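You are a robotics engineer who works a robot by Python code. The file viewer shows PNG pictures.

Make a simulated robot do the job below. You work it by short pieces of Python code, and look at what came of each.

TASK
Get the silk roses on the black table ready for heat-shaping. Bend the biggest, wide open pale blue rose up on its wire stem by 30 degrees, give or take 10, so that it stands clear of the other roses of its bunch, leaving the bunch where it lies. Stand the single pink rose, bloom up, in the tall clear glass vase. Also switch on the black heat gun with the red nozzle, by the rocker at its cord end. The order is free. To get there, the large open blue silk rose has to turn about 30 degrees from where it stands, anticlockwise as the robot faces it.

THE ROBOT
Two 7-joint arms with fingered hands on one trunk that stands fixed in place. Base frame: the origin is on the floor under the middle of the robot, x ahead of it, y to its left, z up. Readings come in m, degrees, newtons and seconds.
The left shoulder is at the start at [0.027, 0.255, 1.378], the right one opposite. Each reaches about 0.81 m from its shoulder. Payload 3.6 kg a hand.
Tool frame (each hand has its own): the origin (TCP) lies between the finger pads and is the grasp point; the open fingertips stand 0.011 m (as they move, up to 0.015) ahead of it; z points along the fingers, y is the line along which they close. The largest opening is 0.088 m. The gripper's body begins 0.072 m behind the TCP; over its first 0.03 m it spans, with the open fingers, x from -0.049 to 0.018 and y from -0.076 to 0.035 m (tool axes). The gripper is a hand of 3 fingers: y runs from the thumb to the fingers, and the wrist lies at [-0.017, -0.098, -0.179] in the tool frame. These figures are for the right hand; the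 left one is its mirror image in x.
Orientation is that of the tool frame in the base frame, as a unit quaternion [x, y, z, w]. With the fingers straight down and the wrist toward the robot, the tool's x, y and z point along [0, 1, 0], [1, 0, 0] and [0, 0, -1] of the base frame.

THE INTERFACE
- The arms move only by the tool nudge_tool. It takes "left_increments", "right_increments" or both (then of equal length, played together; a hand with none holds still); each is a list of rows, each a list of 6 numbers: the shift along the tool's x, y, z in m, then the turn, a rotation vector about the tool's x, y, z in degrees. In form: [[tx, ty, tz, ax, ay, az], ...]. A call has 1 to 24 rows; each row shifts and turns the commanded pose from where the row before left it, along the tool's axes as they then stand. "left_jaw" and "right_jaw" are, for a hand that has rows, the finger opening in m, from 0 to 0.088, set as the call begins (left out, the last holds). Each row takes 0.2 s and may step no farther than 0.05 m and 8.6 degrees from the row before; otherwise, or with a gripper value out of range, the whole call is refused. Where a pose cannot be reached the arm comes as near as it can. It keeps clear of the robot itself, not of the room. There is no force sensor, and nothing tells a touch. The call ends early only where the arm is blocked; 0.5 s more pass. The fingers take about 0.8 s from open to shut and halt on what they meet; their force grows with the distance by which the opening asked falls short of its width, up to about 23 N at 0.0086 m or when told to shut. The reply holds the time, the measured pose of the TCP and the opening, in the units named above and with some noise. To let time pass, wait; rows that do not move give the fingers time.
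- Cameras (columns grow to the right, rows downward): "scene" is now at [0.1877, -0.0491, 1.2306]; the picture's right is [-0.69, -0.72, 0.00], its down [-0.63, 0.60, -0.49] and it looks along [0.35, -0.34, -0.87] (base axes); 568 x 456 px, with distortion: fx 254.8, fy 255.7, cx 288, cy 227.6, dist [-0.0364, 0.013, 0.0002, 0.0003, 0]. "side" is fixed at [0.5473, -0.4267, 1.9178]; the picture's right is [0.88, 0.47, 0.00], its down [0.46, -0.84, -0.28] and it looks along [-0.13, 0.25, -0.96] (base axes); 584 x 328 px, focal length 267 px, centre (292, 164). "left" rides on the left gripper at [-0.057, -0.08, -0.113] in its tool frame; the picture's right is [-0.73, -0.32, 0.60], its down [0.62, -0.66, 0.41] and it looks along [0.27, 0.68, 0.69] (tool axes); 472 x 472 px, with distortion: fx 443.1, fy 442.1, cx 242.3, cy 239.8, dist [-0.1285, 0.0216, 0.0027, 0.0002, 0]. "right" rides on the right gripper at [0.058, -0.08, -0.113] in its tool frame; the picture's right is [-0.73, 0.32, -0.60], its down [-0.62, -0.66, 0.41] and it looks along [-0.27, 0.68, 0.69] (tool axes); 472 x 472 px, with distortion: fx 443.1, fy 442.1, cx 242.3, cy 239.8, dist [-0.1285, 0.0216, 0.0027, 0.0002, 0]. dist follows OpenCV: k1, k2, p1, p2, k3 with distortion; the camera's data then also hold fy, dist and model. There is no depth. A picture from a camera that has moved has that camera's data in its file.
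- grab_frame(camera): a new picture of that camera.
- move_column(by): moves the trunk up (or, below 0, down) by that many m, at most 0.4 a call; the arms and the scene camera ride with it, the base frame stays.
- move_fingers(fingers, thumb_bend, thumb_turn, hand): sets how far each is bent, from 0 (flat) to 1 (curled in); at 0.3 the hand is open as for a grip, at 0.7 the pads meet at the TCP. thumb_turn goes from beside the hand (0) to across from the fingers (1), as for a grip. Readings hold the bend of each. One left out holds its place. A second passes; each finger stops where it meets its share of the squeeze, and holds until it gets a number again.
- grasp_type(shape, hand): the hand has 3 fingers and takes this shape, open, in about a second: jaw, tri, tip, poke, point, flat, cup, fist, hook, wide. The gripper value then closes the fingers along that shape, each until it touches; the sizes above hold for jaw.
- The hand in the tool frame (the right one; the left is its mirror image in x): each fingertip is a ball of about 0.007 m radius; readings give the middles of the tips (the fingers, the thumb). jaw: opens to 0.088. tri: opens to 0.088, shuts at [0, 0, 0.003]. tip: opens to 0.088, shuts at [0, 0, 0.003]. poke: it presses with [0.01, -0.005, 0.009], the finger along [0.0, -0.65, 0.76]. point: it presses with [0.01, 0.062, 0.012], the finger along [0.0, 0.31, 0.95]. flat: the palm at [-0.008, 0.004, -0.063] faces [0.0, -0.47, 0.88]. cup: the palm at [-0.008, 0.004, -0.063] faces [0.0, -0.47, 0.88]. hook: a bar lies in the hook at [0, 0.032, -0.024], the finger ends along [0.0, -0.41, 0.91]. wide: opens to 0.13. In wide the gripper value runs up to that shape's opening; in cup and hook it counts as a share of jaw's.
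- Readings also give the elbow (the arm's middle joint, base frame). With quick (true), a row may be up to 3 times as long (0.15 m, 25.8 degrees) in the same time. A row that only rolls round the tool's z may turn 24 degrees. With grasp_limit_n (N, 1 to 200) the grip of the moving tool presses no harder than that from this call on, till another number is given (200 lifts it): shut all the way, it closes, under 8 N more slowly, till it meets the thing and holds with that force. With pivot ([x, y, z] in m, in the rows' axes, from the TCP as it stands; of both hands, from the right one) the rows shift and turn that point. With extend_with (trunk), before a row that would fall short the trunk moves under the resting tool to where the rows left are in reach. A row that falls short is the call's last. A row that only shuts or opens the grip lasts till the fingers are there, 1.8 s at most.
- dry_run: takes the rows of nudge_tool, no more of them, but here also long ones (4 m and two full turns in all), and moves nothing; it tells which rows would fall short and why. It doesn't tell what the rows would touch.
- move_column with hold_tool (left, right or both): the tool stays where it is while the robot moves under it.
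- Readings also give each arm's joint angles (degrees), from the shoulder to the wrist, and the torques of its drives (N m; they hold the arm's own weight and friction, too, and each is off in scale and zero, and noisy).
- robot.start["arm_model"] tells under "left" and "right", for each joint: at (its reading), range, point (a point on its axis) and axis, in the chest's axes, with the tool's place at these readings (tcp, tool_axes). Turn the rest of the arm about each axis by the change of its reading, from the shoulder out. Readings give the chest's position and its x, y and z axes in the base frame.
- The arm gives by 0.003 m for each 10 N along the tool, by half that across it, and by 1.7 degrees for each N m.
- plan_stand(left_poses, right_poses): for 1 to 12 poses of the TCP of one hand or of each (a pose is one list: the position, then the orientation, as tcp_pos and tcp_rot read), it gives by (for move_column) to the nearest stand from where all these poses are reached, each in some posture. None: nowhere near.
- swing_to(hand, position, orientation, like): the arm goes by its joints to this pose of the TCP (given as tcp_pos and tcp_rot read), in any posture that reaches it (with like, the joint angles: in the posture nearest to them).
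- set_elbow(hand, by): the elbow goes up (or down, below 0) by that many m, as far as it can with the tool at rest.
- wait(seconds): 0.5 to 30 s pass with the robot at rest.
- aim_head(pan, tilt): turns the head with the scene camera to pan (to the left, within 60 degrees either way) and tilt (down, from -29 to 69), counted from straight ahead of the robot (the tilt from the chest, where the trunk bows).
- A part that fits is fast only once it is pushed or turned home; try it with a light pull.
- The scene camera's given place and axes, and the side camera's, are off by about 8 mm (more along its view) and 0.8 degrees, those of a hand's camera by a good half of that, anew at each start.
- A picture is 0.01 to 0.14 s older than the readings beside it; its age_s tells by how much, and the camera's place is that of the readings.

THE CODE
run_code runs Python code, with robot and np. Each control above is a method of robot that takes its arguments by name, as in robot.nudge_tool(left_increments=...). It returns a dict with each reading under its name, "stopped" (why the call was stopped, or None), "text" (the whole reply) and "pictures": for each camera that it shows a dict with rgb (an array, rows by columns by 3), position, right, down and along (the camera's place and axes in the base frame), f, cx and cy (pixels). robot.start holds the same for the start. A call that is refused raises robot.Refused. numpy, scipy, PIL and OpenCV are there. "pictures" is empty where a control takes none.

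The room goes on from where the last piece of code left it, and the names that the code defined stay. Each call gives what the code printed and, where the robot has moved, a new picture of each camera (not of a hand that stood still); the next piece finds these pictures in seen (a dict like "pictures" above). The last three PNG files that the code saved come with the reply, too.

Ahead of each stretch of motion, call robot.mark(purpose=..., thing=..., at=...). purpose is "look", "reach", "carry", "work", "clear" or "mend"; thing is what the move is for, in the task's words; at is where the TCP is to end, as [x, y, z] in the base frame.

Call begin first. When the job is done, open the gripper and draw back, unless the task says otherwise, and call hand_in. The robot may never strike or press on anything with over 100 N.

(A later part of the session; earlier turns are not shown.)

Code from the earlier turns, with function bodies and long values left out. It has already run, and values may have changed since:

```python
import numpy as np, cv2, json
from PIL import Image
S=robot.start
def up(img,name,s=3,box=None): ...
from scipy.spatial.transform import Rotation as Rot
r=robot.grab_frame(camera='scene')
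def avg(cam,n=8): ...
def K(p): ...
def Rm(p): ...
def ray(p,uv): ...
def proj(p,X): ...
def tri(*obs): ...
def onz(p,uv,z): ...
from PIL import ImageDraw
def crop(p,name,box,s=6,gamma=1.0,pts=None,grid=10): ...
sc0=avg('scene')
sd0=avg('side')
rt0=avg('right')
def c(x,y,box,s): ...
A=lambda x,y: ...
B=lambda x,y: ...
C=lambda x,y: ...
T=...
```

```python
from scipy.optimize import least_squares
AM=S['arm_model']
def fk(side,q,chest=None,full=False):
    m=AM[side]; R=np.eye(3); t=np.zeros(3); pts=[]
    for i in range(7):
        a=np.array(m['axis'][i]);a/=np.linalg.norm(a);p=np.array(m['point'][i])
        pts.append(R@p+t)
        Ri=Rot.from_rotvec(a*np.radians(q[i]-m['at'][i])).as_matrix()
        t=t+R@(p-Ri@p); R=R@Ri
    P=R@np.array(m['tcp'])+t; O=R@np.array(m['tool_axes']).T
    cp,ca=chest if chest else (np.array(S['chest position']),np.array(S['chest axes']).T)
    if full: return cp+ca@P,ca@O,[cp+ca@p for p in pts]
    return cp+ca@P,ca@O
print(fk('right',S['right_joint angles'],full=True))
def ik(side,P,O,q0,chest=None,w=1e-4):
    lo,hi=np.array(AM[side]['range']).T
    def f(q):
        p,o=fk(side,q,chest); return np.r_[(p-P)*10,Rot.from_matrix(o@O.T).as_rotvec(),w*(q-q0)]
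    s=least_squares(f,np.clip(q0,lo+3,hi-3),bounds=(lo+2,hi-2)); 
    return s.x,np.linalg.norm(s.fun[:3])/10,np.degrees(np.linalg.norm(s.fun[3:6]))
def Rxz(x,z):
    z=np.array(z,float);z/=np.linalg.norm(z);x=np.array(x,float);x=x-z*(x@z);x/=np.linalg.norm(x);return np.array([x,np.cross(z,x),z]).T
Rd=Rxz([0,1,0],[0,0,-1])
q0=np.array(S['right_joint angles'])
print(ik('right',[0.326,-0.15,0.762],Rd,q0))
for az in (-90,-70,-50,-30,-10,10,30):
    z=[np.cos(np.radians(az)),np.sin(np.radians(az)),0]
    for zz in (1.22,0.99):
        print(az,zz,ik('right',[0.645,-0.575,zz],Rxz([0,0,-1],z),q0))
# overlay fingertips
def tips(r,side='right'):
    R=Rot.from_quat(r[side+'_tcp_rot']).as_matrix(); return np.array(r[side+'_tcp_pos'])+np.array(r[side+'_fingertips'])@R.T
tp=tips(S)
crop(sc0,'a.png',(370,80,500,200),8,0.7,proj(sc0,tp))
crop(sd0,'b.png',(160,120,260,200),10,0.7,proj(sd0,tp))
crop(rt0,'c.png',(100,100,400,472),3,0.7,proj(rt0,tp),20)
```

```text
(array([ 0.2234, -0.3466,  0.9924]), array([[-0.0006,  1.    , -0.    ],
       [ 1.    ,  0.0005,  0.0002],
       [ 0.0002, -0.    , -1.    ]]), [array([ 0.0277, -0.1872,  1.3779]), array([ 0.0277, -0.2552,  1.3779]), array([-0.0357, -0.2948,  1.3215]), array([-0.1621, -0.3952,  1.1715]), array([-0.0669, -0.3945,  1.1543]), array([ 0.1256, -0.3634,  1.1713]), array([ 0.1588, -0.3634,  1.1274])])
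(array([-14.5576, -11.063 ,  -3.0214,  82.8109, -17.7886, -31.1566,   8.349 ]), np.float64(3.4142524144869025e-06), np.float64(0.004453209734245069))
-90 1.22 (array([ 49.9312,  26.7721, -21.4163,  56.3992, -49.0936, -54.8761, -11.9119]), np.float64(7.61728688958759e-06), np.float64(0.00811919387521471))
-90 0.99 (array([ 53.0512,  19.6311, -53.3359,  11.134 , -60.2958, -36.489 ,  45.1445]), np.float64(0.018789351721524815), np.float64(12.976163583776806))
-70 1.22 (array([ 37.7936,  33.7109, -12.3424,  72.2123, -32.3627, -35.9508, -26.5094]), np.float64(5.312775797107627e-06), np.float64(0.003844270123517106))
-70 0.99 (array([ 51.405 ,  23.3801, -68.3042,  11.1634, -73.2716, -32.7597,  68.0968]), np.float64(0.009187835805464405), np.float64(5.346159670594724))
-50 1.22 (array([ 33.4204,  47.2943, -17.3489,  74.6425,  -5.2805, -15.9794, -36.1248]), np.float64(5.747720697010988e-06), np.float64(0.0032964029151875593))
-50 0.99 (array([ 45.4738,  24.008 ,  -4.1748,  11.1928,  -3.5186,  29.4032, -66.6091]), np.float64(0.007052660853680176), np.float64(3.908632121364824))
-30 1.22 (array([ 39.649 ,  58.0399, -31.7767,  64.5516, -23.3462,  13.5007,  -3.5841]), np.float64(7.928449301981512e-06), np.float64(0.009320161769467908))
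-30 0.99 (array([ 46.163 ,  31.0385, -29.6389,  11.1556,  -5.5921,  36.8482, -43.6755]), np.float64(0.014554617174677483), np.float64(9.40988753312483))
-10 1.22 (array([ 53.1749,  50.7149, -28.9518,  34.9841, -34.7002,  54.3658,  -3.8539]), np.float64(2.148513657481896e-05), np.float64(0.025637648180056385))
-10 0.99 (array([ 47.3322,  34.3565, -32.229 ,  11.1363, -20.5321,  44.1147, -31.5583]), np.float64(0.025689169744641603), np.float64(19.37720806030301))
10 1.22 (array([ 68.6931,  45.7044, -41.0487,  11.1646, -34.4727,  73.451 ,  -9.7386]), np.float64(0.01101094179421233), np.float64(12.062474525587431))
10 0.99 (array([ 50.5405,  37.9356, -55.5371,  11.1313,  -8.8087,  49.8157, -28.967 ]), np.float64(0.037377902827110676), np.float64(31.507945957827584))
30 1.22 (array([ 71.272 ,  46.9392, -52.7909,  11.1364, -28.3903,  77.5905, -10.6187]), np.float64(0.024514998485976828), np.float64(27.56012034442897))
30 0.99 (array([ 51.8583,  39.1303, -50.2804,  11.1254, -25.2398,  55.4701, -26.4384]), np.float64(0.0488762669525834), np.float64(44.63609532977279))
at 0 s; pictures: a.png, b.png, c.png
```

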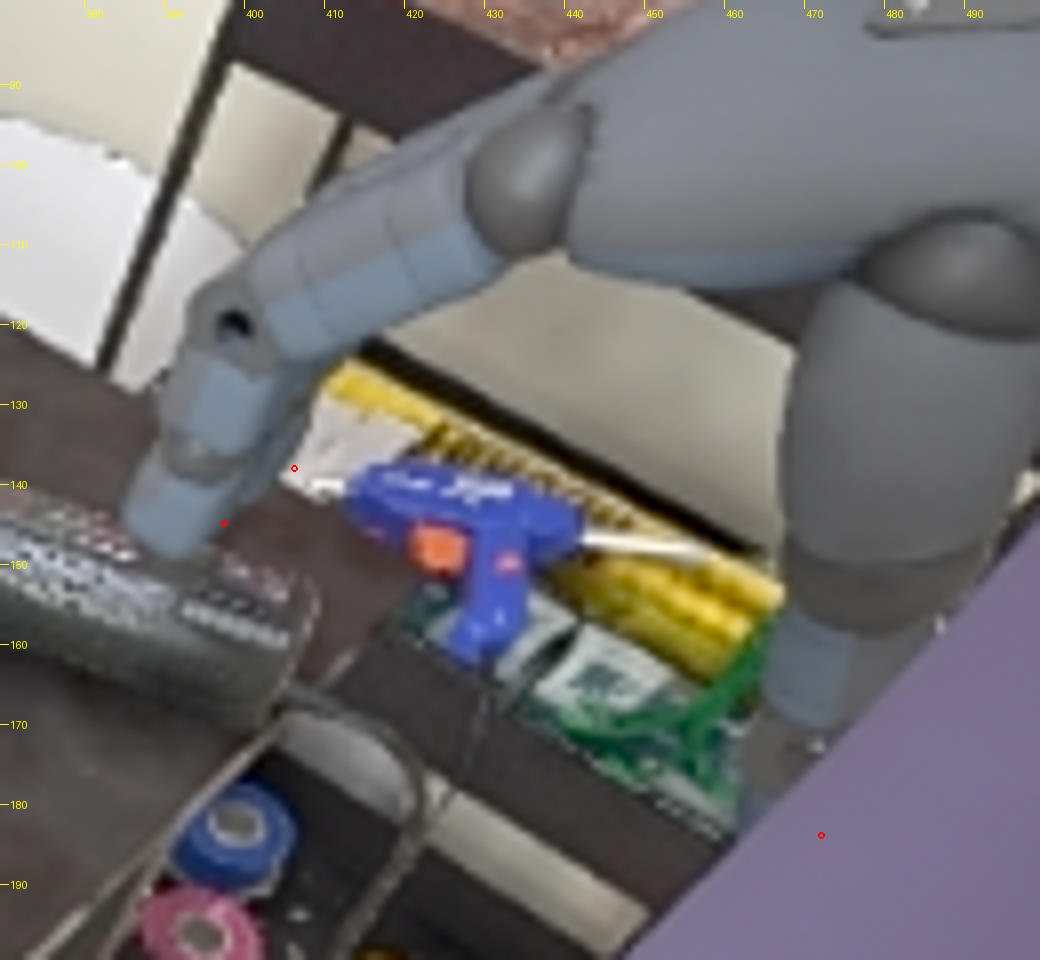

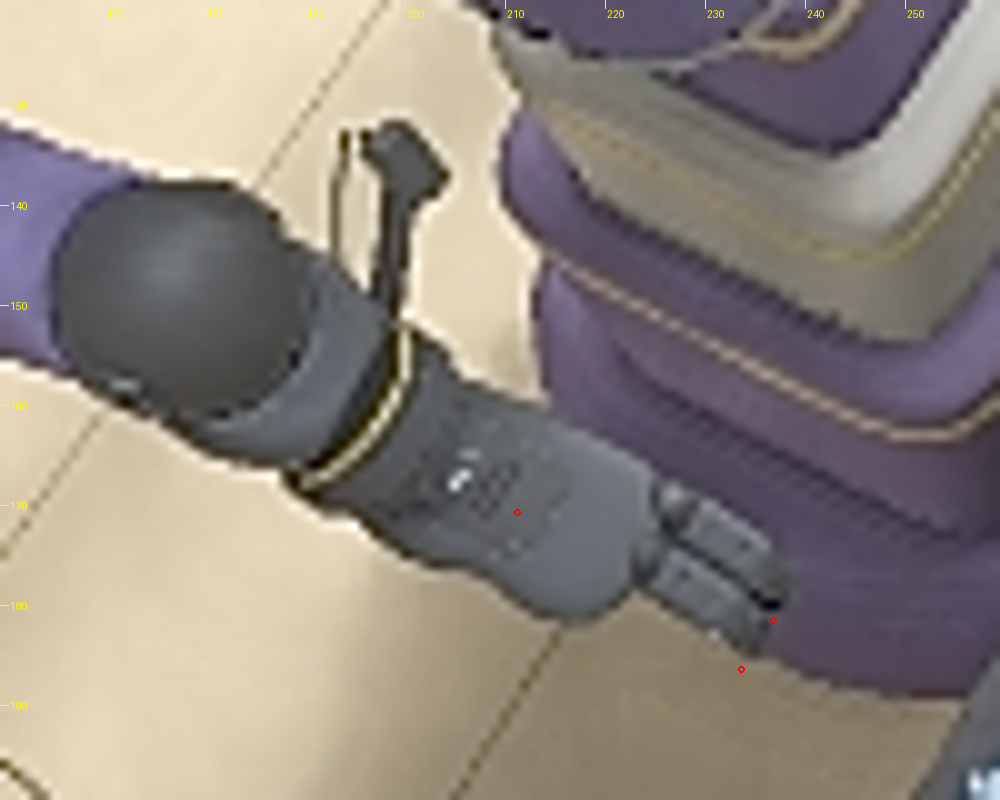

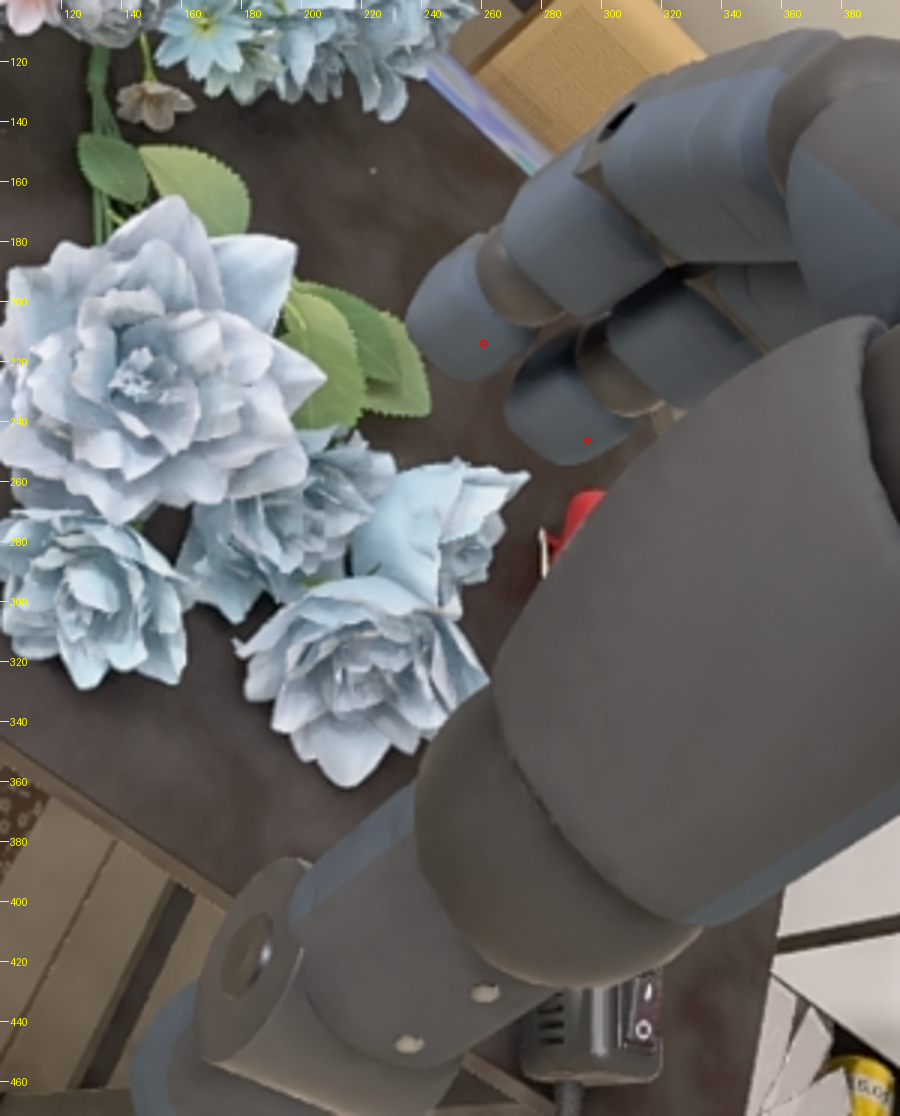

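```python
lf0=avg('left')
crop(sd0,'a.png',(340,0,520,140),7,0.8)
def pose(P,R): return list(map(float,P))+list(map(float,Rot.from_matrix(R).as_quat()))
for az in (-70,-55,-40):
    z=[np.cos(np.radians(az)),np.sin(np.radians(az)),0]
    r=robot.plan_stand(right_poses=[pose([0.326,-0.15,0.76],Rd),pose([0.645,-0.575,1.23],Rxz([0,0,-1],z)),pose([0.645,-0.575,0.98],Rxz([0,0,-1],z)),pose([0.32,-0.58,0.78],Rd)])
    print(az,r['text'])
print(tri((lf0,(278,349)),(sd0,(413,79))),tri((lf0,(326,315)),(sd0,(408,88))),tri((lf0,(258,296)),(sd0,(427,85))))
```

```text
-70 by: -0.2
-55 by: -0.2
-40 by: -0.2
(array([0.6972, 0.4902, 0.8295]), array([0.0004, 0.0004])) (array([0.6933, 0.4297, 0.8348]), array([0.0006, 0.0006])) (array([0.7648, 0.4876, 0.8306]), array([0.0026, 0.0026]))
at 0 s; pictures: scene, side, a.png
```

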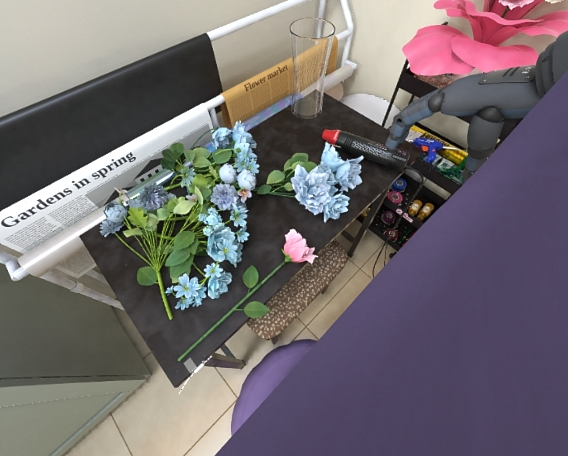

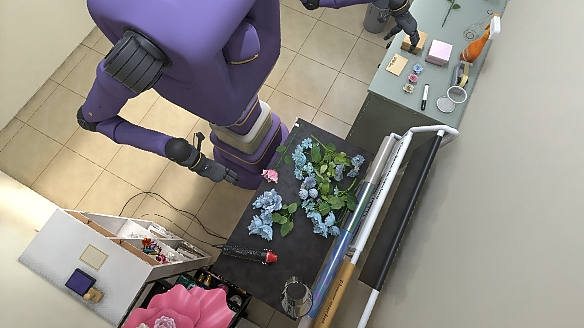

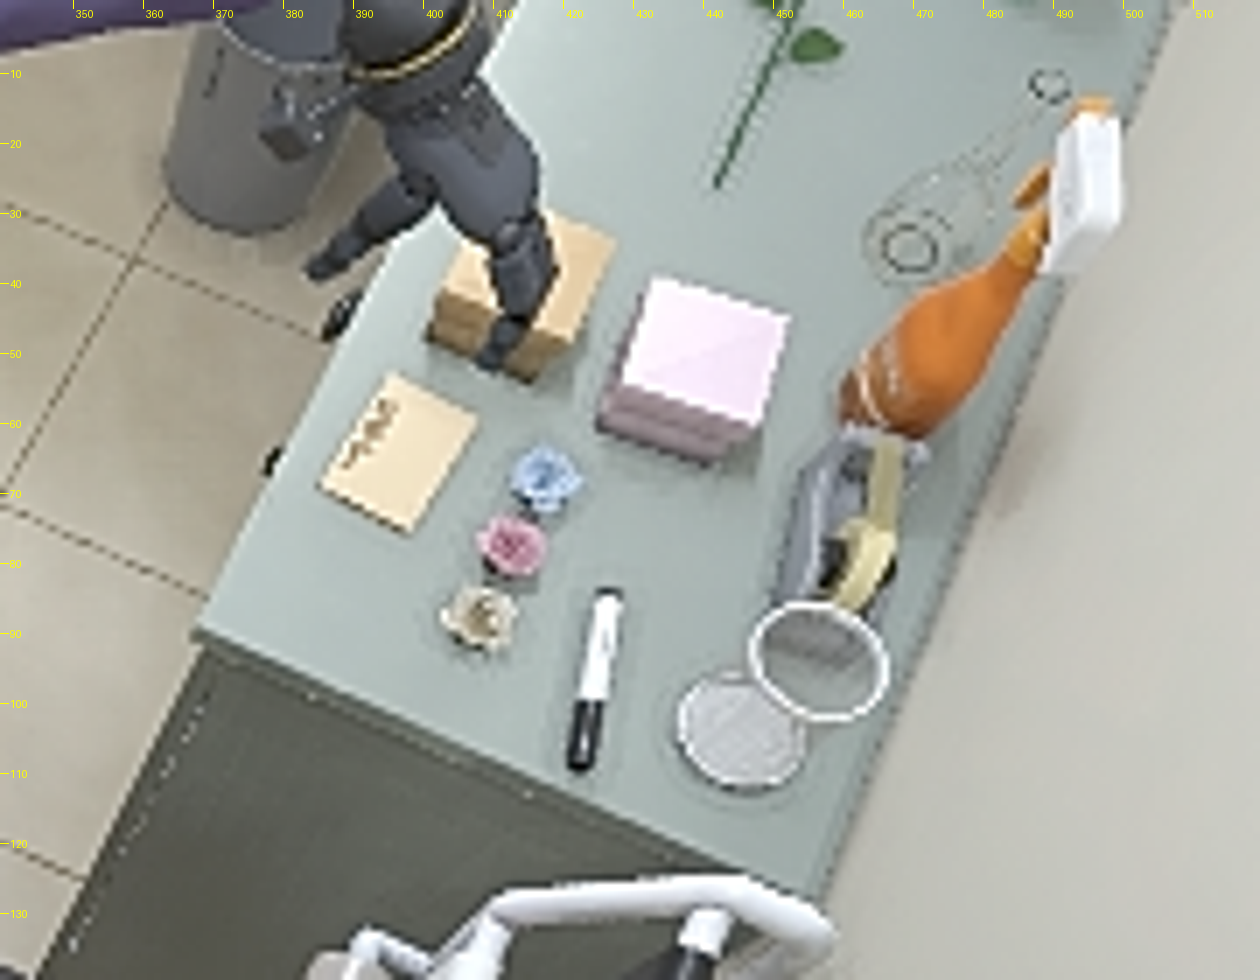

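```python
from scipy.spatial.transform import Slerp
from scipy.interpolate import PchipInterpolator
last=dict(S)
def cur(side='right'): return np.array(last[side+'_tcp_pos']),Rot.from_quat(last[side+'_tcp_rot']).as_matrix()
def rows_from(poses,side='right',start=None):
    P,R=start if start else cur(side); rows=[]
    for p,r in poses:
        rows.append([float(x) for x in np.r_[R.T@(np.array(p)-P),np.degrees(Rot.from_matrix(R.T@r).as_rotvec())]]); P,R=np.array(p),r
    return rows
def path(wps,side='right',v=0.035,w=7.0,start=None,ease=0.35,nmin=2):
    # smooth path through waypoints [(P,R)], v m and w degrees per row at most
    P,R=start if start else cur(side)
    Ps=[P]+[np.array(p,float) for p,_ in wps]; Rs=[R]+[r for _,r in wps]
    s=[0]
    for i in range(1,len(Ps)):
        s.append(s[-1]+max(np.linalg.norm(Ps[i]-Ps[i-1])/v,np.degrees(Rot.from_matrix(Rs[i-1].T@Rs[i]).magnitude())/w,1e-3))
    fp=PchipInterpolator(s,np.array(Ps)) if len(s)>2 else (lambda t:Ps[0]+np.outer(t/s[-1],Ps[1]-Ps[0]))
    fr=Slerp(s,Rot.from_matrix(np.array(Rs)))
    n=max(nmin,int(np.ceil(s[-1])))
    while True:
        u=np.arange(1,n+1)/n; t=np.clip(s[-1]*((1-ease)*u+ease*(3*u**2-2*u**3)),0,s[-1])
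        poses=list(zip(fp(t),fr(t).as_matrix())); rw=np.array(rows_from(poses,side,(P,R)))
        if np.linalg.norm(rw[:,:3],axis=1).max()<=min(0.049,v*1.25) and np.linalg.norm(rw[:,3:],axis=1).max()<=min(8.5,w*1.25): return poses
        n+=1
def show(r,side='right'):
    print('t',r.get('time_s'),'stopped',r['stopped'])
    for k in ('tcp_pos','tcp_rot','width','bend','joint angles','joint torques','elbow'): print(' ',k,r[side+'_'+k])
    print('  chest',r['chest position'])
def run(poses,side='right',jaw=None,**kw):
    global last
    rows=rows_from(poses,side)
    for i in range(0,len(rows),24):
        a={side+'_increments':rows[i:i+24]}
        if jaw is not None and i==0: a[side+'_jaw']=jaw
        r=robot.nudge_tool(**a,**kw); last=r
        if r['stopped']: print(r['text']); break
    show(r,side); P,R=cur(side)
    print('  err',P-poses[-1][0],np.degrees(Rot.from_matrix(R.T@poses[-1][1]).magnitude()),'rows',len(rows))
    return r
def dry(poses,side='right'):
    rows=rows_from(poses,side); print(robot.dry_run(**{side+'_increments':rows})['text'])
V={'sc0':sc0,'sd0':sd0,'rt0':rt0}; ST={'rt0':dict(S)}
def snap(tag,cams=('scene','side','right'),n=6):
    for cam in cams:
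        k={'scene':'sc','side':'sd','right':'rt','left':'lf'}[cam]+str(tag); V[k]=avg(cam,n); ST[k]=dict(last)
ps=path([([0.322,-0.152,0.985],Rd)])
dry(ps)
robot.mark(purpose='reach',thing='single pink rose',at=[0.324,-0.152,0.762])
r=run(ps,jaw=0.045)
snap(1)
```

```text
every row is in reach
right fingertips at the last pose, as now bent (base frame): [[0.372, -0.141, 0.983], [0.372, -0.161, 0.983], [0.27, -0.151, 0.985]]
t 2.4 stopped None
  tcp_pos [0.3209, -0.1495, 0.9849]
  tcp_rot [0.707, 0.707, -0.002, 0.001]
  width 0.0446
  bend [0.5, 0.5, 1.0]
  joint angles [-11.3, 12.5, -27.2, 131.4, -13.0, -82.3, 28.8]
  joint torques [2.48, 0.15, 0.69, 5.05, -0.17, 0.46, -0.05]
  elbow [-0.0126, -0.3102, 1.0709]
  chest [0.0097, 0.0002, 1.3767]
  err [-0.0011  0.0025 -0.0001] 0.2562727885580807 rows 7
at 2 s; pictures: scene, right, side
```

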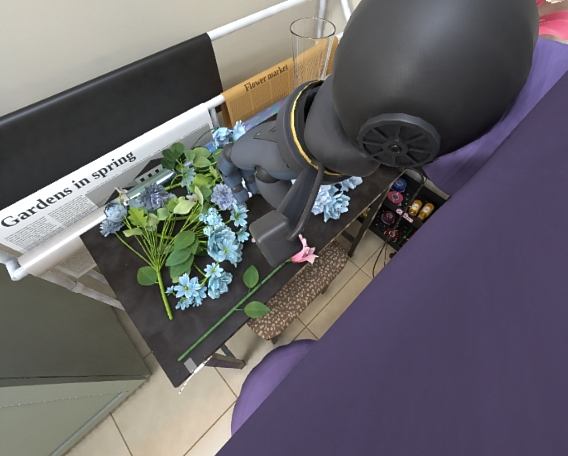

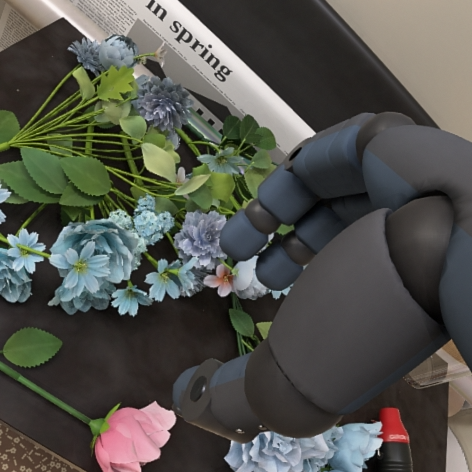

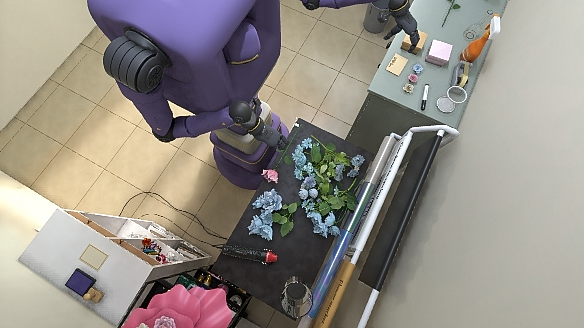

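```python
r=robot.move_column(by=-0.15); last=r; show(r); print(r['text'])
snap(2)
```

```text
t 4.7 stopped None
  tcp_pos [0.3214, -0.1499, 0.8363]
  tcp_rot [0.707, 0.707, -0.002, 0.001]
  width 0.0446
  bend [0.5, 0.5, 1.0]
  joint angles [-16.5, 3.8, -22.1, 135.0, -17.0, -78.9, 18.5]
  joint torques [1.27, -0.7, -0.32, 4.83, -0.08, 0.52, 0.03]
  elbow [-0.0328, -0.2655, 0.9279]
  chest [0.032, 0.001, 1.2289]
time_s: 4.7
left_tcp_pos: [0.5657, 0.3912, 0.9291]
left_tcp_rot: [0.707, 0.707, 0.0, -0.001]
left_width: 0.0877
left_shape: jaw
left_bend: [0.3, 0.3, 0.97]
left_fingertips: [[-0.0107, 0.0509, 0.0023], [0.0095, 0.0511, 0.0034], [0.0004, -0.0517, 0.0012]]
left_joint angles: [31.3, 28.5, -0.6, 92.3, 28.2, -81.5, 1.7]
left_joint torques: [10.45, 5.6, 3.65, 3.93, 0.03, 0.6, 0.11]
left_elbow: [0.1992, 0.4011, 0.9983]
right_tcp_pos: [0.3214, -0.1499, 0.8363]
right_tcp_rot: [0.707, 0.707, -0.002, 0.001]
right_width: 0.0446
right_shape: jaw
right_bend: [0.5, 0.5, 1.0]
right_fingertips: [[0.0102, 0.0302, 0.0032], [-0.0094, 0.0304, 0.0032], [0.0005, -0.0319, 0.0022]]
right_joint angles: [-16.5, 3.8, -22.1, 135.0, -17.0, -78.9, 18.5]
right_joint torques: [1.27, -0.7, -0.32, 4.83, -0.08, 0.52, 0.03]
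right_elbow: [-0.0328, -0.2655, 0.9279]
trunk travel left (down, up): [-0.37, 0.388]
chest position: [0.032, 0.001, 1.2289]
chest axes: [[0.9966, 0.0, -0.0819], [0.0, 1.0, -0.0006], [0.0819, 0.0006, 0.9966]]
head pan, tilt: [-43.7, 60.6]
at 5 s; pictures: scene, right, left, side
```

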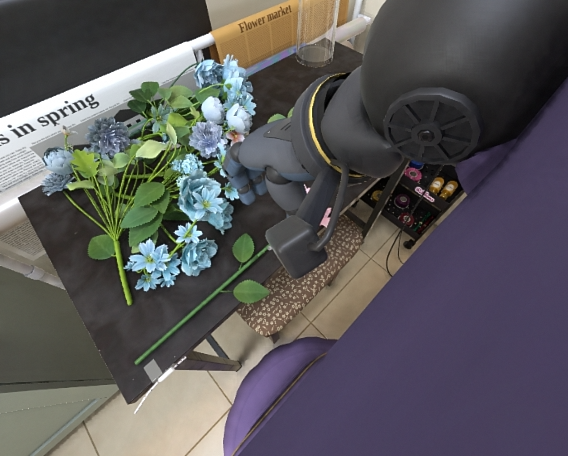

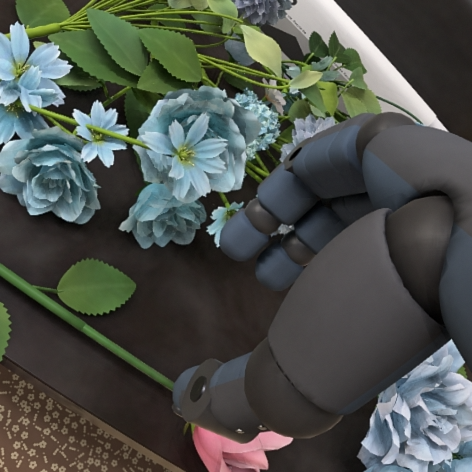

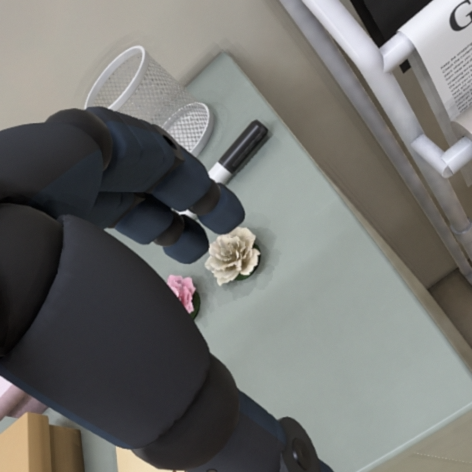

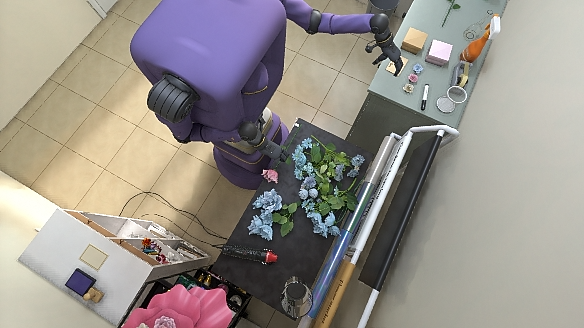

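```python
crop(V['rt1'],'a.png',(0,172,400,472),3.2,0.7,grid=20)
crop(V['rt2'],'b.png',(0,20,330,472),3,0.7,grid=20)
crop(V['sc2'],'c.png',(100,130,320,420),4.5,0.7,grid=20)
```

```text
at 5 s; pictures: a.png, b.png, c.png
```

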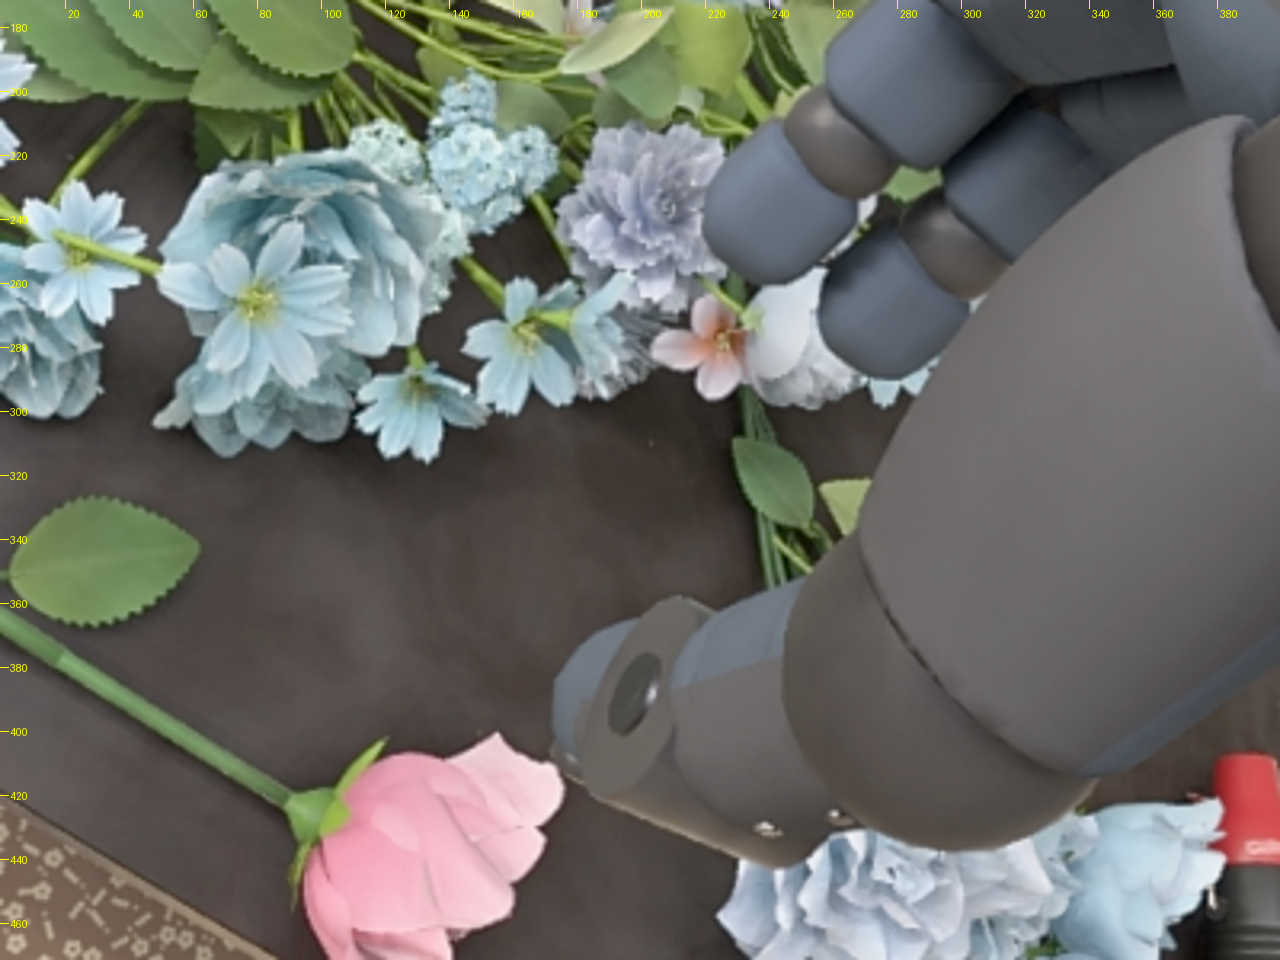

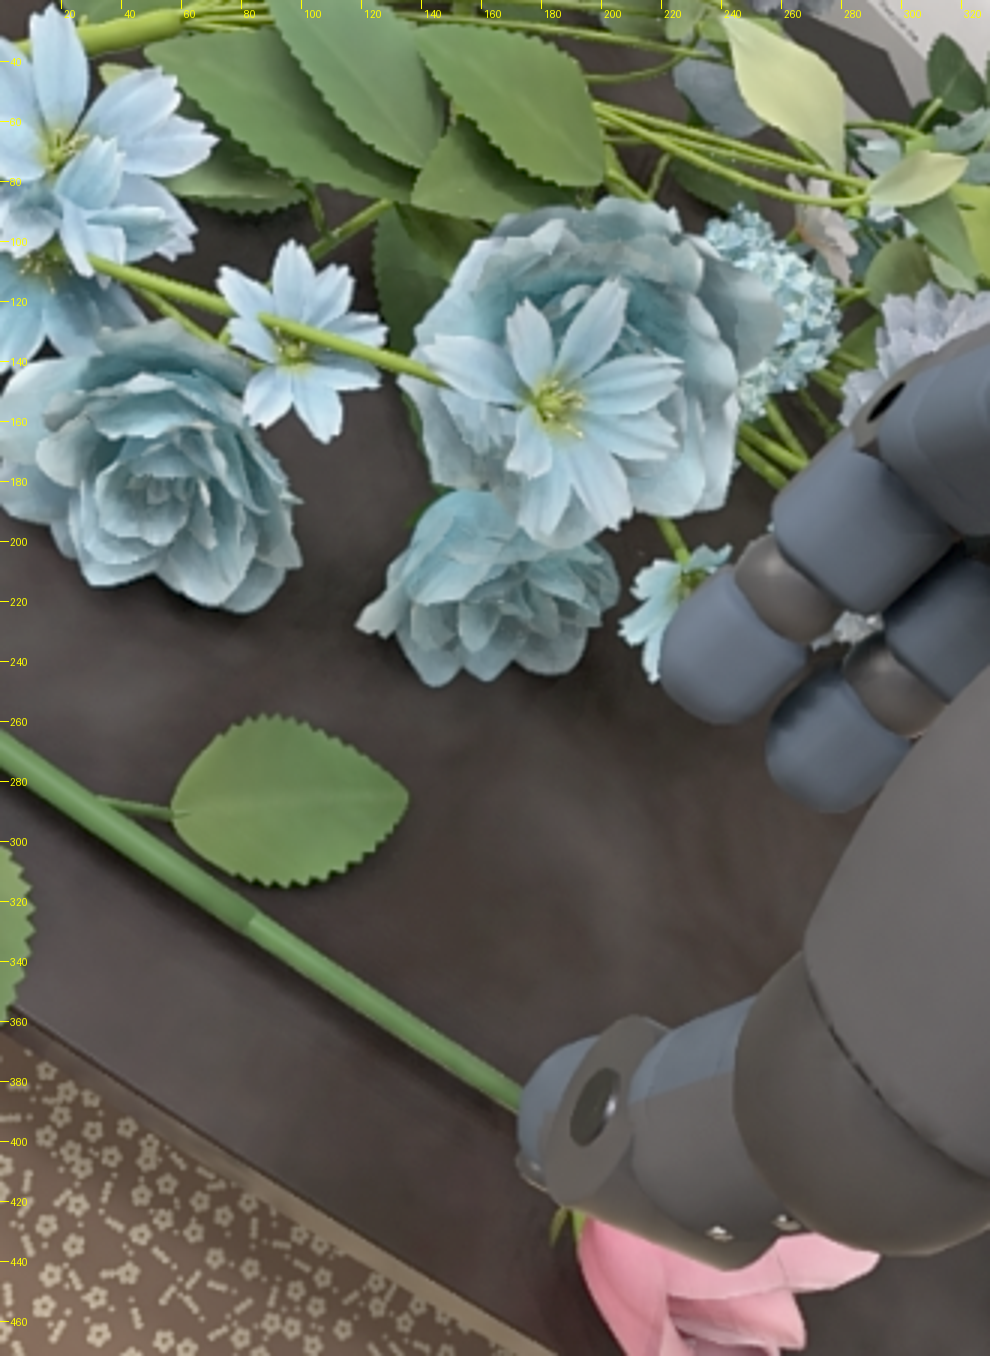

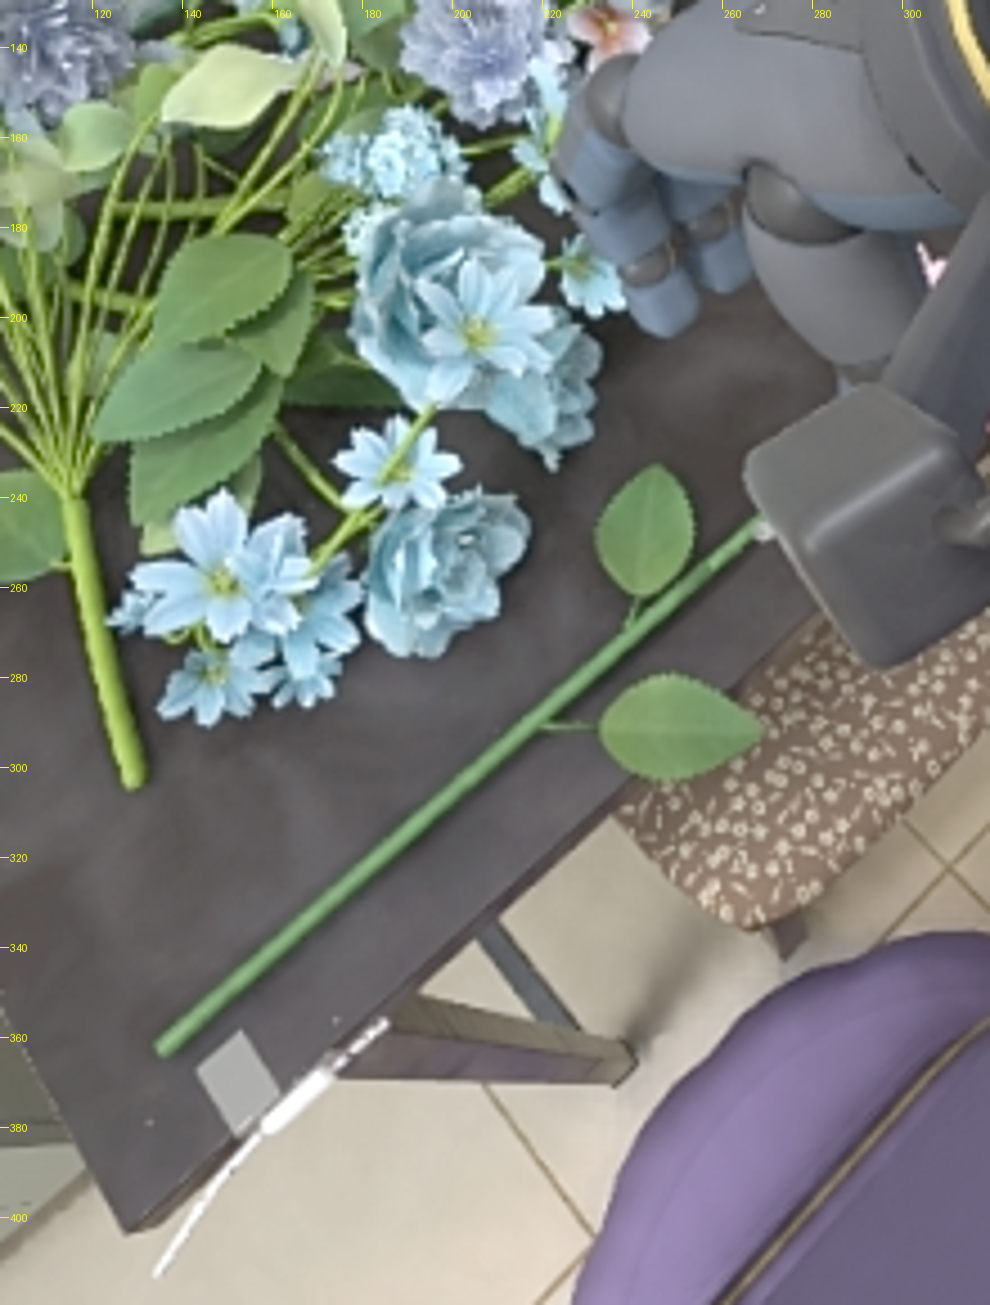

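```python
def cc(view,box,s): return lambda x,y:(view,c(x,y,box,s))
r1=cc('rt1',(0,172),3.2); r2=cc('rt2',(0,20),3); s2=cc('sc2',(100,130),4.5); s0=cc('sc0',(160,215),6); d0=cc('sd0',(255,110),12)
r0=cc('rt0',(60,90),4); r0C=cc('rt0',(0,0),2.5); s0A=cc('sc0',(60,0),3); d0B=cc('sd0',(190,100),5); s0b=cc('sc0',(240,110),7); d0b=cc('sd0',(215,160),10)
OBS={
'leaf1tip':[r1(200,548),r2(409,797),s2(657,464),s0(551,301),d0(410,657)],
'leaf1base':[r1(10,573),r2(174,813),s2(640,597),s0(540,440)],
'colour':[r1(62,660),r2(252,923)],
'leaf1j':[r2(85,797),s2(625,640),s0(530,478)],
'dA':[r1(258,300),r2(556,402),s2(478,332),s0(395,212),d0(500,557)],
'dB':[r1(78,255),r2(294,350),s2(397,468),s0(320,335)],
'dC':[r2(58,152),s2(222,581),s0(156,438),d0(640,398)],
'pet':[r1(153,424),r2(357,626),s2(552,470),s0(453,315)],
'pf':[r1(722,343),r0C(272,235),s0A(553,580),s2(608,32)],
'd2':[r1(523,338),r0C(110,187),s0A(533,648)],
'd3':[r1(418,385),r0C(35,233),r2(690,578)],
'calyx':[r1(290,803),s0(750,280)],
'T_sp1':[r1(651,441),r0(165,214)],
'T_sp2':[r0(657,267),s0b(133,283)],
'dleaf':[r1(735,438),r0(267,220),s0b(120,578)],
'T_nl':[s2(128,1233),s0(92,1035),d0(525,92)],
'stemend':[s2(163,1050),s0(111,873),d0(560,170)],
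'gend':[s2(134,783),s0(65,625),d0(672,300)],
'T_sp3':[s2(150,1122),s0(105,937)],
'T_tape':[s2(240,1031),s0(181,855)],
'leaf2tip':[s2(763,732),s0(660,573),d0(252,483)],
'T_fl':[s0A(60,707),d0B(922,270),('sc2',(18.5,196.5))],
'T_fr':[s0A(768,268),d0B(528,1102)],
'nozzle':[s0b(577,172),d0b(624,975)],
'rim':[s0A(757,83),d0B(535,1010)],
'cord':[s0b(1160,398),d0b(72,878),('rt0',(289,460))],
'r2tip':[r0(98,772),s0b(597,790)],
'B1':[r0(393,300),s0b(357,478)],
'B2':[r0(555,368),s0b(412,380)],
'Bc':[r0(335,548),s0b(545,572)],
}
KN=[(tips(ST['rt1'])[0],r1(767,217),2.0),(tips(ST['rt1'])[1],r1(884,310),2.0),(tips(ST['rt2'])[0],s2(664,311),1.0),(tips(S)[0],cc('sc0',(370,80),8)(168,520),1.0)]
def corr(p,x):
    q=dict(p);R=Rm(p);q['position']=p['position']+R@x[:3];R2=R@Rot.from_rotvec(x[3:6]).as_matrix()
    q['right'],q['down'],q['along']=R2.T;return q
SIG={'sc':np.r_[.005,.005,.008,[np.radians(.55)]*3],'sd':np.r_[.005,.005,.008,[np.radians(.55)]*3],'rt':np.r_[.003,.003,.004,[np.radians(.35)]*3]}
def ba(verbose=True):
    global CAL,PT,W,ZT
    views=sorted({v for o in OBS.values() for v,_ in o}); names=list(OBS); mounts=['sc','sd','rt']
    X0=np.array([tri(*[(V[v],uv) for v,uv in OBS[n]])[0] for n in names])
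    byv={v:([i for i,n in enumerate(names) for vv,uv in OBS[n] if vv==v],np.array([uv for n in names for vv,uv in OBS[n] if vv==v])) for v in views}
    ti=[i for i,n in enumerate(names) if n.startswith('T_')]
    sv=np.r_[[.0006]*3,[np.radians(.1)]*3]
    def unpack(x):
        cal={m:x[6*i:6*i+6] for i,m in enumerate(mounts)}; pv=x[18:18+6*len(views)].reshape(-1,6)
        return cal,pv,x[18+6*len(views):-1].reshape(-1,3),x[-1]
    def f(x):
        cal,pv,X,zt=unpack(x); w={v:corr(V[v],cal[v[:2]]+pv[i]) for i,v in enumerate(views)}
        e=[((proj(w[v],X[byv[v][0]])-byv[v][1])/(0.9 if v[:2]=='rt' else 0.6)).ravel() for v in views]
        e+=[(proj(w[v],P)[0]-uv)/s for P,(v,uv),s in KN]
        e+=[cal[m]/SIG[m] for m in mounts]+[(pv/sv).ravel(),(X[ti,2]-zt)/0.0005]
        return np.concatenate(e)
    s=least_squares(f,np.r_[np.zeros(18+6*len(views)),X0.ravel(),0.738],loss='soft_l1',f_scale=1.5,x_scale=0.01,max_nfev=60)
    CAL,pv,X,ZT=unpack(s.x); PT=dict(zip(names,X)); W={v:corr(V[v],CAL[v[:2]]) for v in V if v[:2] in CAL}
    for i,v in enumerate(views): W[v]=corr(V[v],CAL[v[:2]]+pv[i])
    print('table',ZT,'cost',s.cost,len(s.fun)-len(s.x))
    for m in CAL: print(m,CAL[m][:3],np.degrees(CAL[m][3:]))
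    if verbose:
        for n in names: print(n,PT[n],[round(float(np.linalg.norm(proj(W[v],PT[n])[0]-uv)),1) for v,uv in OBS[n]])
        print([np.round(proj(W[v],P)[0]-uv,1) for P,(v,uv),s_ in KN])
ba()
```

```text
table 0.7209753933804901 cost 27.941739774198997 96
sc [0.0069 0.0029 0.002 ] [0.1441 0.2866 0.0422]
sd [ 0.0012  0.0017 -0.0001] [-0.3259 -0.007  -0.1068]
rt [-0.0001  0.003  -0.0074] [-0.1626  0.3223  0.0826]
leaf1tip [ 0.3743 -0.1358  0.7222] [0.5, 0.6, 0.2, 0.5, 0.6]
leaf1base [ 0.341  -0.101   0.7229] [1.1, 0.5, 0.7, 0.8]
colour [ 0.3288 -0.1226  0.7326] [0.2, 0.1]
leaf1j [ 0.3272 -0.0878  0.7376] [0.4, 0.9, 0.6]
dA [ 0.3969 -0.1053  0.8079] [0.7, 0.3, 0.4, 0.2, 0.3]
dB [ 0.3932 -0.0669  0.7815] [0.4, 0.3, 0.8, 0.1]
dC [ 0.4076 -0.0106  0.7662] [0.7, 0.6, 0.3, 0.3]
pet [ 0.3897 -0.1062  0.7354] [0.4, 0.3, 0.2, 0.4]
pf [ 0.4862 -0.2175  0.7902] [1.3, 0.4, 0.5, 0.6]
d2 [ 0.4437 -0.1667  0.7946] [1.9, 0.5, 2.0]
d3 [ 0.4297 -0.1533  0.7652] [1.0, 0.6, 1.2]
calyx [ 0.3324 -0.1918  0.7215] [0.3, 0.4]
T_sp1 [ 0.4909 -0.2385  0.721 ] [0.3, 0.3]
T_sp2 [ 0.6205 -0.3658  0.7209] [0.3, 0.3]
dleaf [ 0.5042 -0.2612  0.733 ] [0.1, 0.3, 0.4]
T_nl [0.2959 0.1026 0.721 ] [0.1, 0.2, 0.6]
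stemend [0.3273 0.0755 0.7222] [0.0, 0.1, 0.1]
gend [0.3952 0.0458 0.7285] [0.2, 0.4, 0.2]
T_sp3 [0.3145 0.0866 0.721 ] [0.2, 0.2]
T_tape [0.3174 0.0581 0.721 ] [0.1, 0.1]
leaf2tip [ 0.2807 -0.1011  0.7187] [0.2, 0.3, 0.5]
T_fl [0.7011 0.1037 0.721 ] [0.1, 0.3, 0.1]
T_fr [ 0.7057 -0.6884  0.721 ] [0.1, 0.1]
nozzle [ 0.5245 -0.5149  0.7464] [0.2, 0.3]
rim [ 0.6554 -0.5903  0.9406] [0.1, 0.1]
cord [ 0.3014 -0.5914  0.7374] [0.3, 0.2, 0.3]
r2tip [ 0.3333 -0.3168  0.7351] [0.0, 0.0]
B1 [ 0.4282 -0.3001  0.8177] [0.5, 0.5]
B2 [ 0.4446 -0.3394  0.8187] [0.1, 0.1]
Bc [ 0.3723 -0.3237  0.8049] [0.2, 0.3]
[array([-1.3,  0.1]), array([-1.9,  0.8]), array([ 0. , -1.2]), array([ 0.9, -1.4])]
at 5 s; pictures: none, as the robot has not moved
```

```python
def warp_to(pa,pb,z):
    # image of view pb, resampled into view pa by way of the plane z; returns image and map
    h,w=pa['rgb'].shape[:2]; uu,vv=np.meshgrid(np.arange(w),np.arange(h))
    n=cv2.undistortPoints(np.c_[uu.ravel(),vv.ravel()].astype(float)[:,None],K(pa),np.array(pa.get('dist',np.zeros(5)),float))[:,0]
    d=np.c_[n,np.ones(len(n))]@Rm(pa).T; t=(z-pa['position'][2])/np.minimum(d[:,2],-1e-3)
    m=proj(pb,pa['position']+d*t[:,None]).reshape(h,w,2).astype(np.float32)
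    return cv2.remap(pb['rgb'],m[...,0],m[...,1],cv2.INTER_CUBIC),m
def epi(pa,ua,pb,ub):
    X,_=tri((pa,ua),(pb,ub)); return X,np.linalg.norm(proj(pa,X)[0]-ua)+np.linalg.norm(proj(pb,X)[0]-ub)
sift=cv2.SIFT_create(contrastThreshold=0.02)
def match(a,b,z=0.76,tol=2.5,zr=(0.70,0.90),ratio=0.75,maxd=90):
    pa,pb=W[a],W[b]; ib,m=warp_to(pa,pb,z)
    g=lambda im:cv2.cvtColor(im,cv2.COLOR_RGB2GRAY)
    ka,da=sift.detectAndCompute(g(pa['rgb']),None); kb,db=sift.detectAndCompute(g(ib),None)
    out=[];used=set()
    for m1,m2 in cv2.BFMatcher().knnMatch(da,db,k=2):
        if m1.distance>ratio*m2.distance: continue
        ua=np.array(ka[m1.queryIdx].pt)-.25;uw=np.array(kb[m1.trainIdx].pt)-.25
        if np.linalg.norm(ua-uw)>maxd or tuple(ua.round()) in used or ka[m1.queryIdx].size>12: continue
        ub=np.array([cv2.getRectSubPix(np.ascontiguousarray(m[...,i]),(1,1),tuple(map(float,uw)))[0,0] for i in (0,1)],float)
        X,e=epi(pa,ua,pb,ub)
        if e<tol and zr[0]<X[2]<zr[1] and 0.28<X[0]<0.75: out.append((ua,ub,X,e));used.add(tuple(ua.round()))
    return out
MM={}
for a,b in [('rt1','rt2'),('rt1','rt0'),('sc2','sc0'),('sc2','rt1'),('sc2','rt2'),('sc0','rt0'),('sd0','rt1'),('sd0','sc0'),('sd0','rt0')]:
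    MM[a,b]=match(a,b); print(a,b,len(MM[a,b]),np.median([m[3] for m in MM[a,b]]) if MM[a,b] else None)
```

```text
rt1 rt2 11 0.363704633940242
rt1 rt0 2 1.4109780135268832
sc2 sc0 53 0.3330467246315433
sc2 rt1 27 0.7365775952567215
sc2 rt2 16 0.6592728946279378
sc0 rt0 0 None
sd0 rt1 0 None
sd0 sc0 3 1.2686817629542377
sd0 rt0 0 None
at 5 s; pictures: none, as the robot has not moved
```

```python
def fproj(p,X):
    Xc=(X-p['position'])@p['R']; x=Xc[...,0]/Xc[...,2];y=Xc[...,1]/Xc[...,2]
    k1,k2,p1,p2,k3=p.get('dist',np.zeros(5)); r2=x*x+y*y; k=1+k1*r2+k2*r2*r2
    return np.stack([p['f']*(x*k+2*p1*x*y+p2*(r2+2*x*x))+p['cx'],p.get('fy',p['f'])*(y*k+p1*(r2+2*y*y)+2*p2*x*y)+p['cy']],-1)
def patchmatch(a,b,pts=None,zr=(0.715,0.84),hs=6,sr=2,thr=0.88,mask=None,n=150,step=0.0025,verbose=False):
    pa,pb=dict(W[a]),dict(W[b]); pa['R']=Rm(pa);pb['R']=Rm(pb)
    ia=pa['rgb'].astype(np.float32)**0.7; ib=pb['rgb'].astype(np.float32)**0.7
    if pts is None:
        pts=cv2.goodFeaturesToTrack(cv2.cvtColor(pa['rgb'],cv2.COLOR_RGB2GRAY),n,0.02,7,mask=mask)[:,0]
    out=[]
    for uv in pts:
        o,v=ray(pa,uv); zs=np.arange(zr[0],zr[1],step); Xs=o+np.outer((zs-o[2])/v[2],v); Xm=Xs[len(Xs)//2]
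        if not(0.28<Xm[0]<0.75 and -0.7<Xm[1]<0.12): continue
        da=np.linalg.norm(Xm-o)/pa['f']; db=np.linalg.norm(Xm-pb['position'])/pb['f']; px=max(da,db)*0.8
        ub=fproj(pb,Xm); 
        if not(8<ub[0]<pb['rgb'].shape[1]-8 and 8<ub[1]<pb['rgb'].shape[0]-8): continue
        vb=(pb['position']-Xm);vb/=np.linalg.norm(vb); nrm=vb-v;nrm/=np.linalg.norm(nrm)
        e1=np.cross(nrm,[0.3,0.9,0.1]);e1/=np.linalg.norm(e1);e2=np.cross(nrm,e1)
        gi=np.arange(-hs-sr,hs+sr+1)*px; G=gi[None,:,None]*e1+gi[:,None,None]*e2
        best=(-1,)
        for X in Xs:
            ma=fproj(pa,X+G[sr:-sr,sr:-sr]).astype(np.float32); mb=fproj(pb,X+G).astype(np.float32)
            t=cv2.remap(ia,ma[...,0],ma[...,1],cv2.INTER_LINEAR); s=cv2.remap(ib,mb[...,0],mb[...,1],cv2.INTER_LINEAR)
            cc_=np.nan_to_num(cv2.matchTemplate(s,t,cv2.TM_CCOEFF_NORMED)); j,i=np.unravel_index(cc_.argmax(),cc_.shape)
            if 0<i<2*sr and 0<j<2*sr and cc_[j,i]>best[0]:
                dx=.5*(cc_[j,i-1]-cc_[j,i+1])/(cc_[j,i-1]-2*cc_[j,i]+cc_[j,i+1]-1e-9); dy=.5*(cc_[j-1,i]-cc_[j+1,i])/(cc_[j-1,i]-2*cc_[j,i]+cc_[j+1,i]-1e-9)
                best=(cc_[j,i],fproj(pb,X+(i+dx-sr)*px*e1+(j+dy-sr)*px*e2))
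        if best[0]>thr:
            X,e=epi(pa,np.array(uv,float),pb,best[1]); out.append((np.array(uv,float),best[1],X,e,best[0]))
    return out
def tabmask(a,z=0.76):
    p=W[a];h,w=p['rgb'].shape[:2]; uu,vv=np.meshgrid(np.arange(w),np.arange(h))
    n=cv2.undistortPoints(np.c_[uu.ravel(),vv.ravel()].astype(float)[:,None],K(p),np.array(p.get('dist',np.zeros(5)),float))[:,0]
    d=np.c_[n,np.ones(len(n))]@Rm(p).T; X=p['position']+d*((z-p['position'][2])/np.minimum(d[:,2],-1e-3))[:,None]
    m=((X[:,0]>.29)&(X[:,0]<.7)&(X[:,1]>-.68)&(X[:,1]<.1)).reshape(h,w).astype(np.uint8)
    if a[:2]=='rt': cv2.fillPoly(m,[np.array([[472,100],[370,100],[290,135],[210,235],[250,300],[160,370],[160,425],[240,455],[330,448],[472,330]])],0)
    return m
import time;t0=time.time()
PM={}
for a,b in [('rt2','rt1'),('rt0','rt1'),('rt2','sc2'),('rt1','sc0'),('rt0','sc0'),('sc2','sc0'),('sc0','sd0'),('rt0','sd0'),('rt1','sd0')]:
    PM[a,b]=patchmatch(a,b,mask=tabmask(a),n=120); print(a,b,len(PM[a,b]),np.median([m[3] for m in PM[a,b]]) if PM[a,b] else None,round(time.time()-t0))
```

```text
rt2 rt1 22 0.45122562852010606 3
rt0 rt1 11 0.45320269763001564 7
rt2 sc2 25 0.5147742464055158 10
rt1 sc0 57 0.5344135077391152 14
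rt0 sc0 13 0.7887772252716532 19
sc2 sc0 31 0.1483728933320482 24
sc0 sd0 2 1.2698052563961264 28
rt0 sd0 1 0.7917331974393825 33
rt1 sd0 1 2.3585672312696833 39
at 5 s; pictures: none, as the robot has not moved
```

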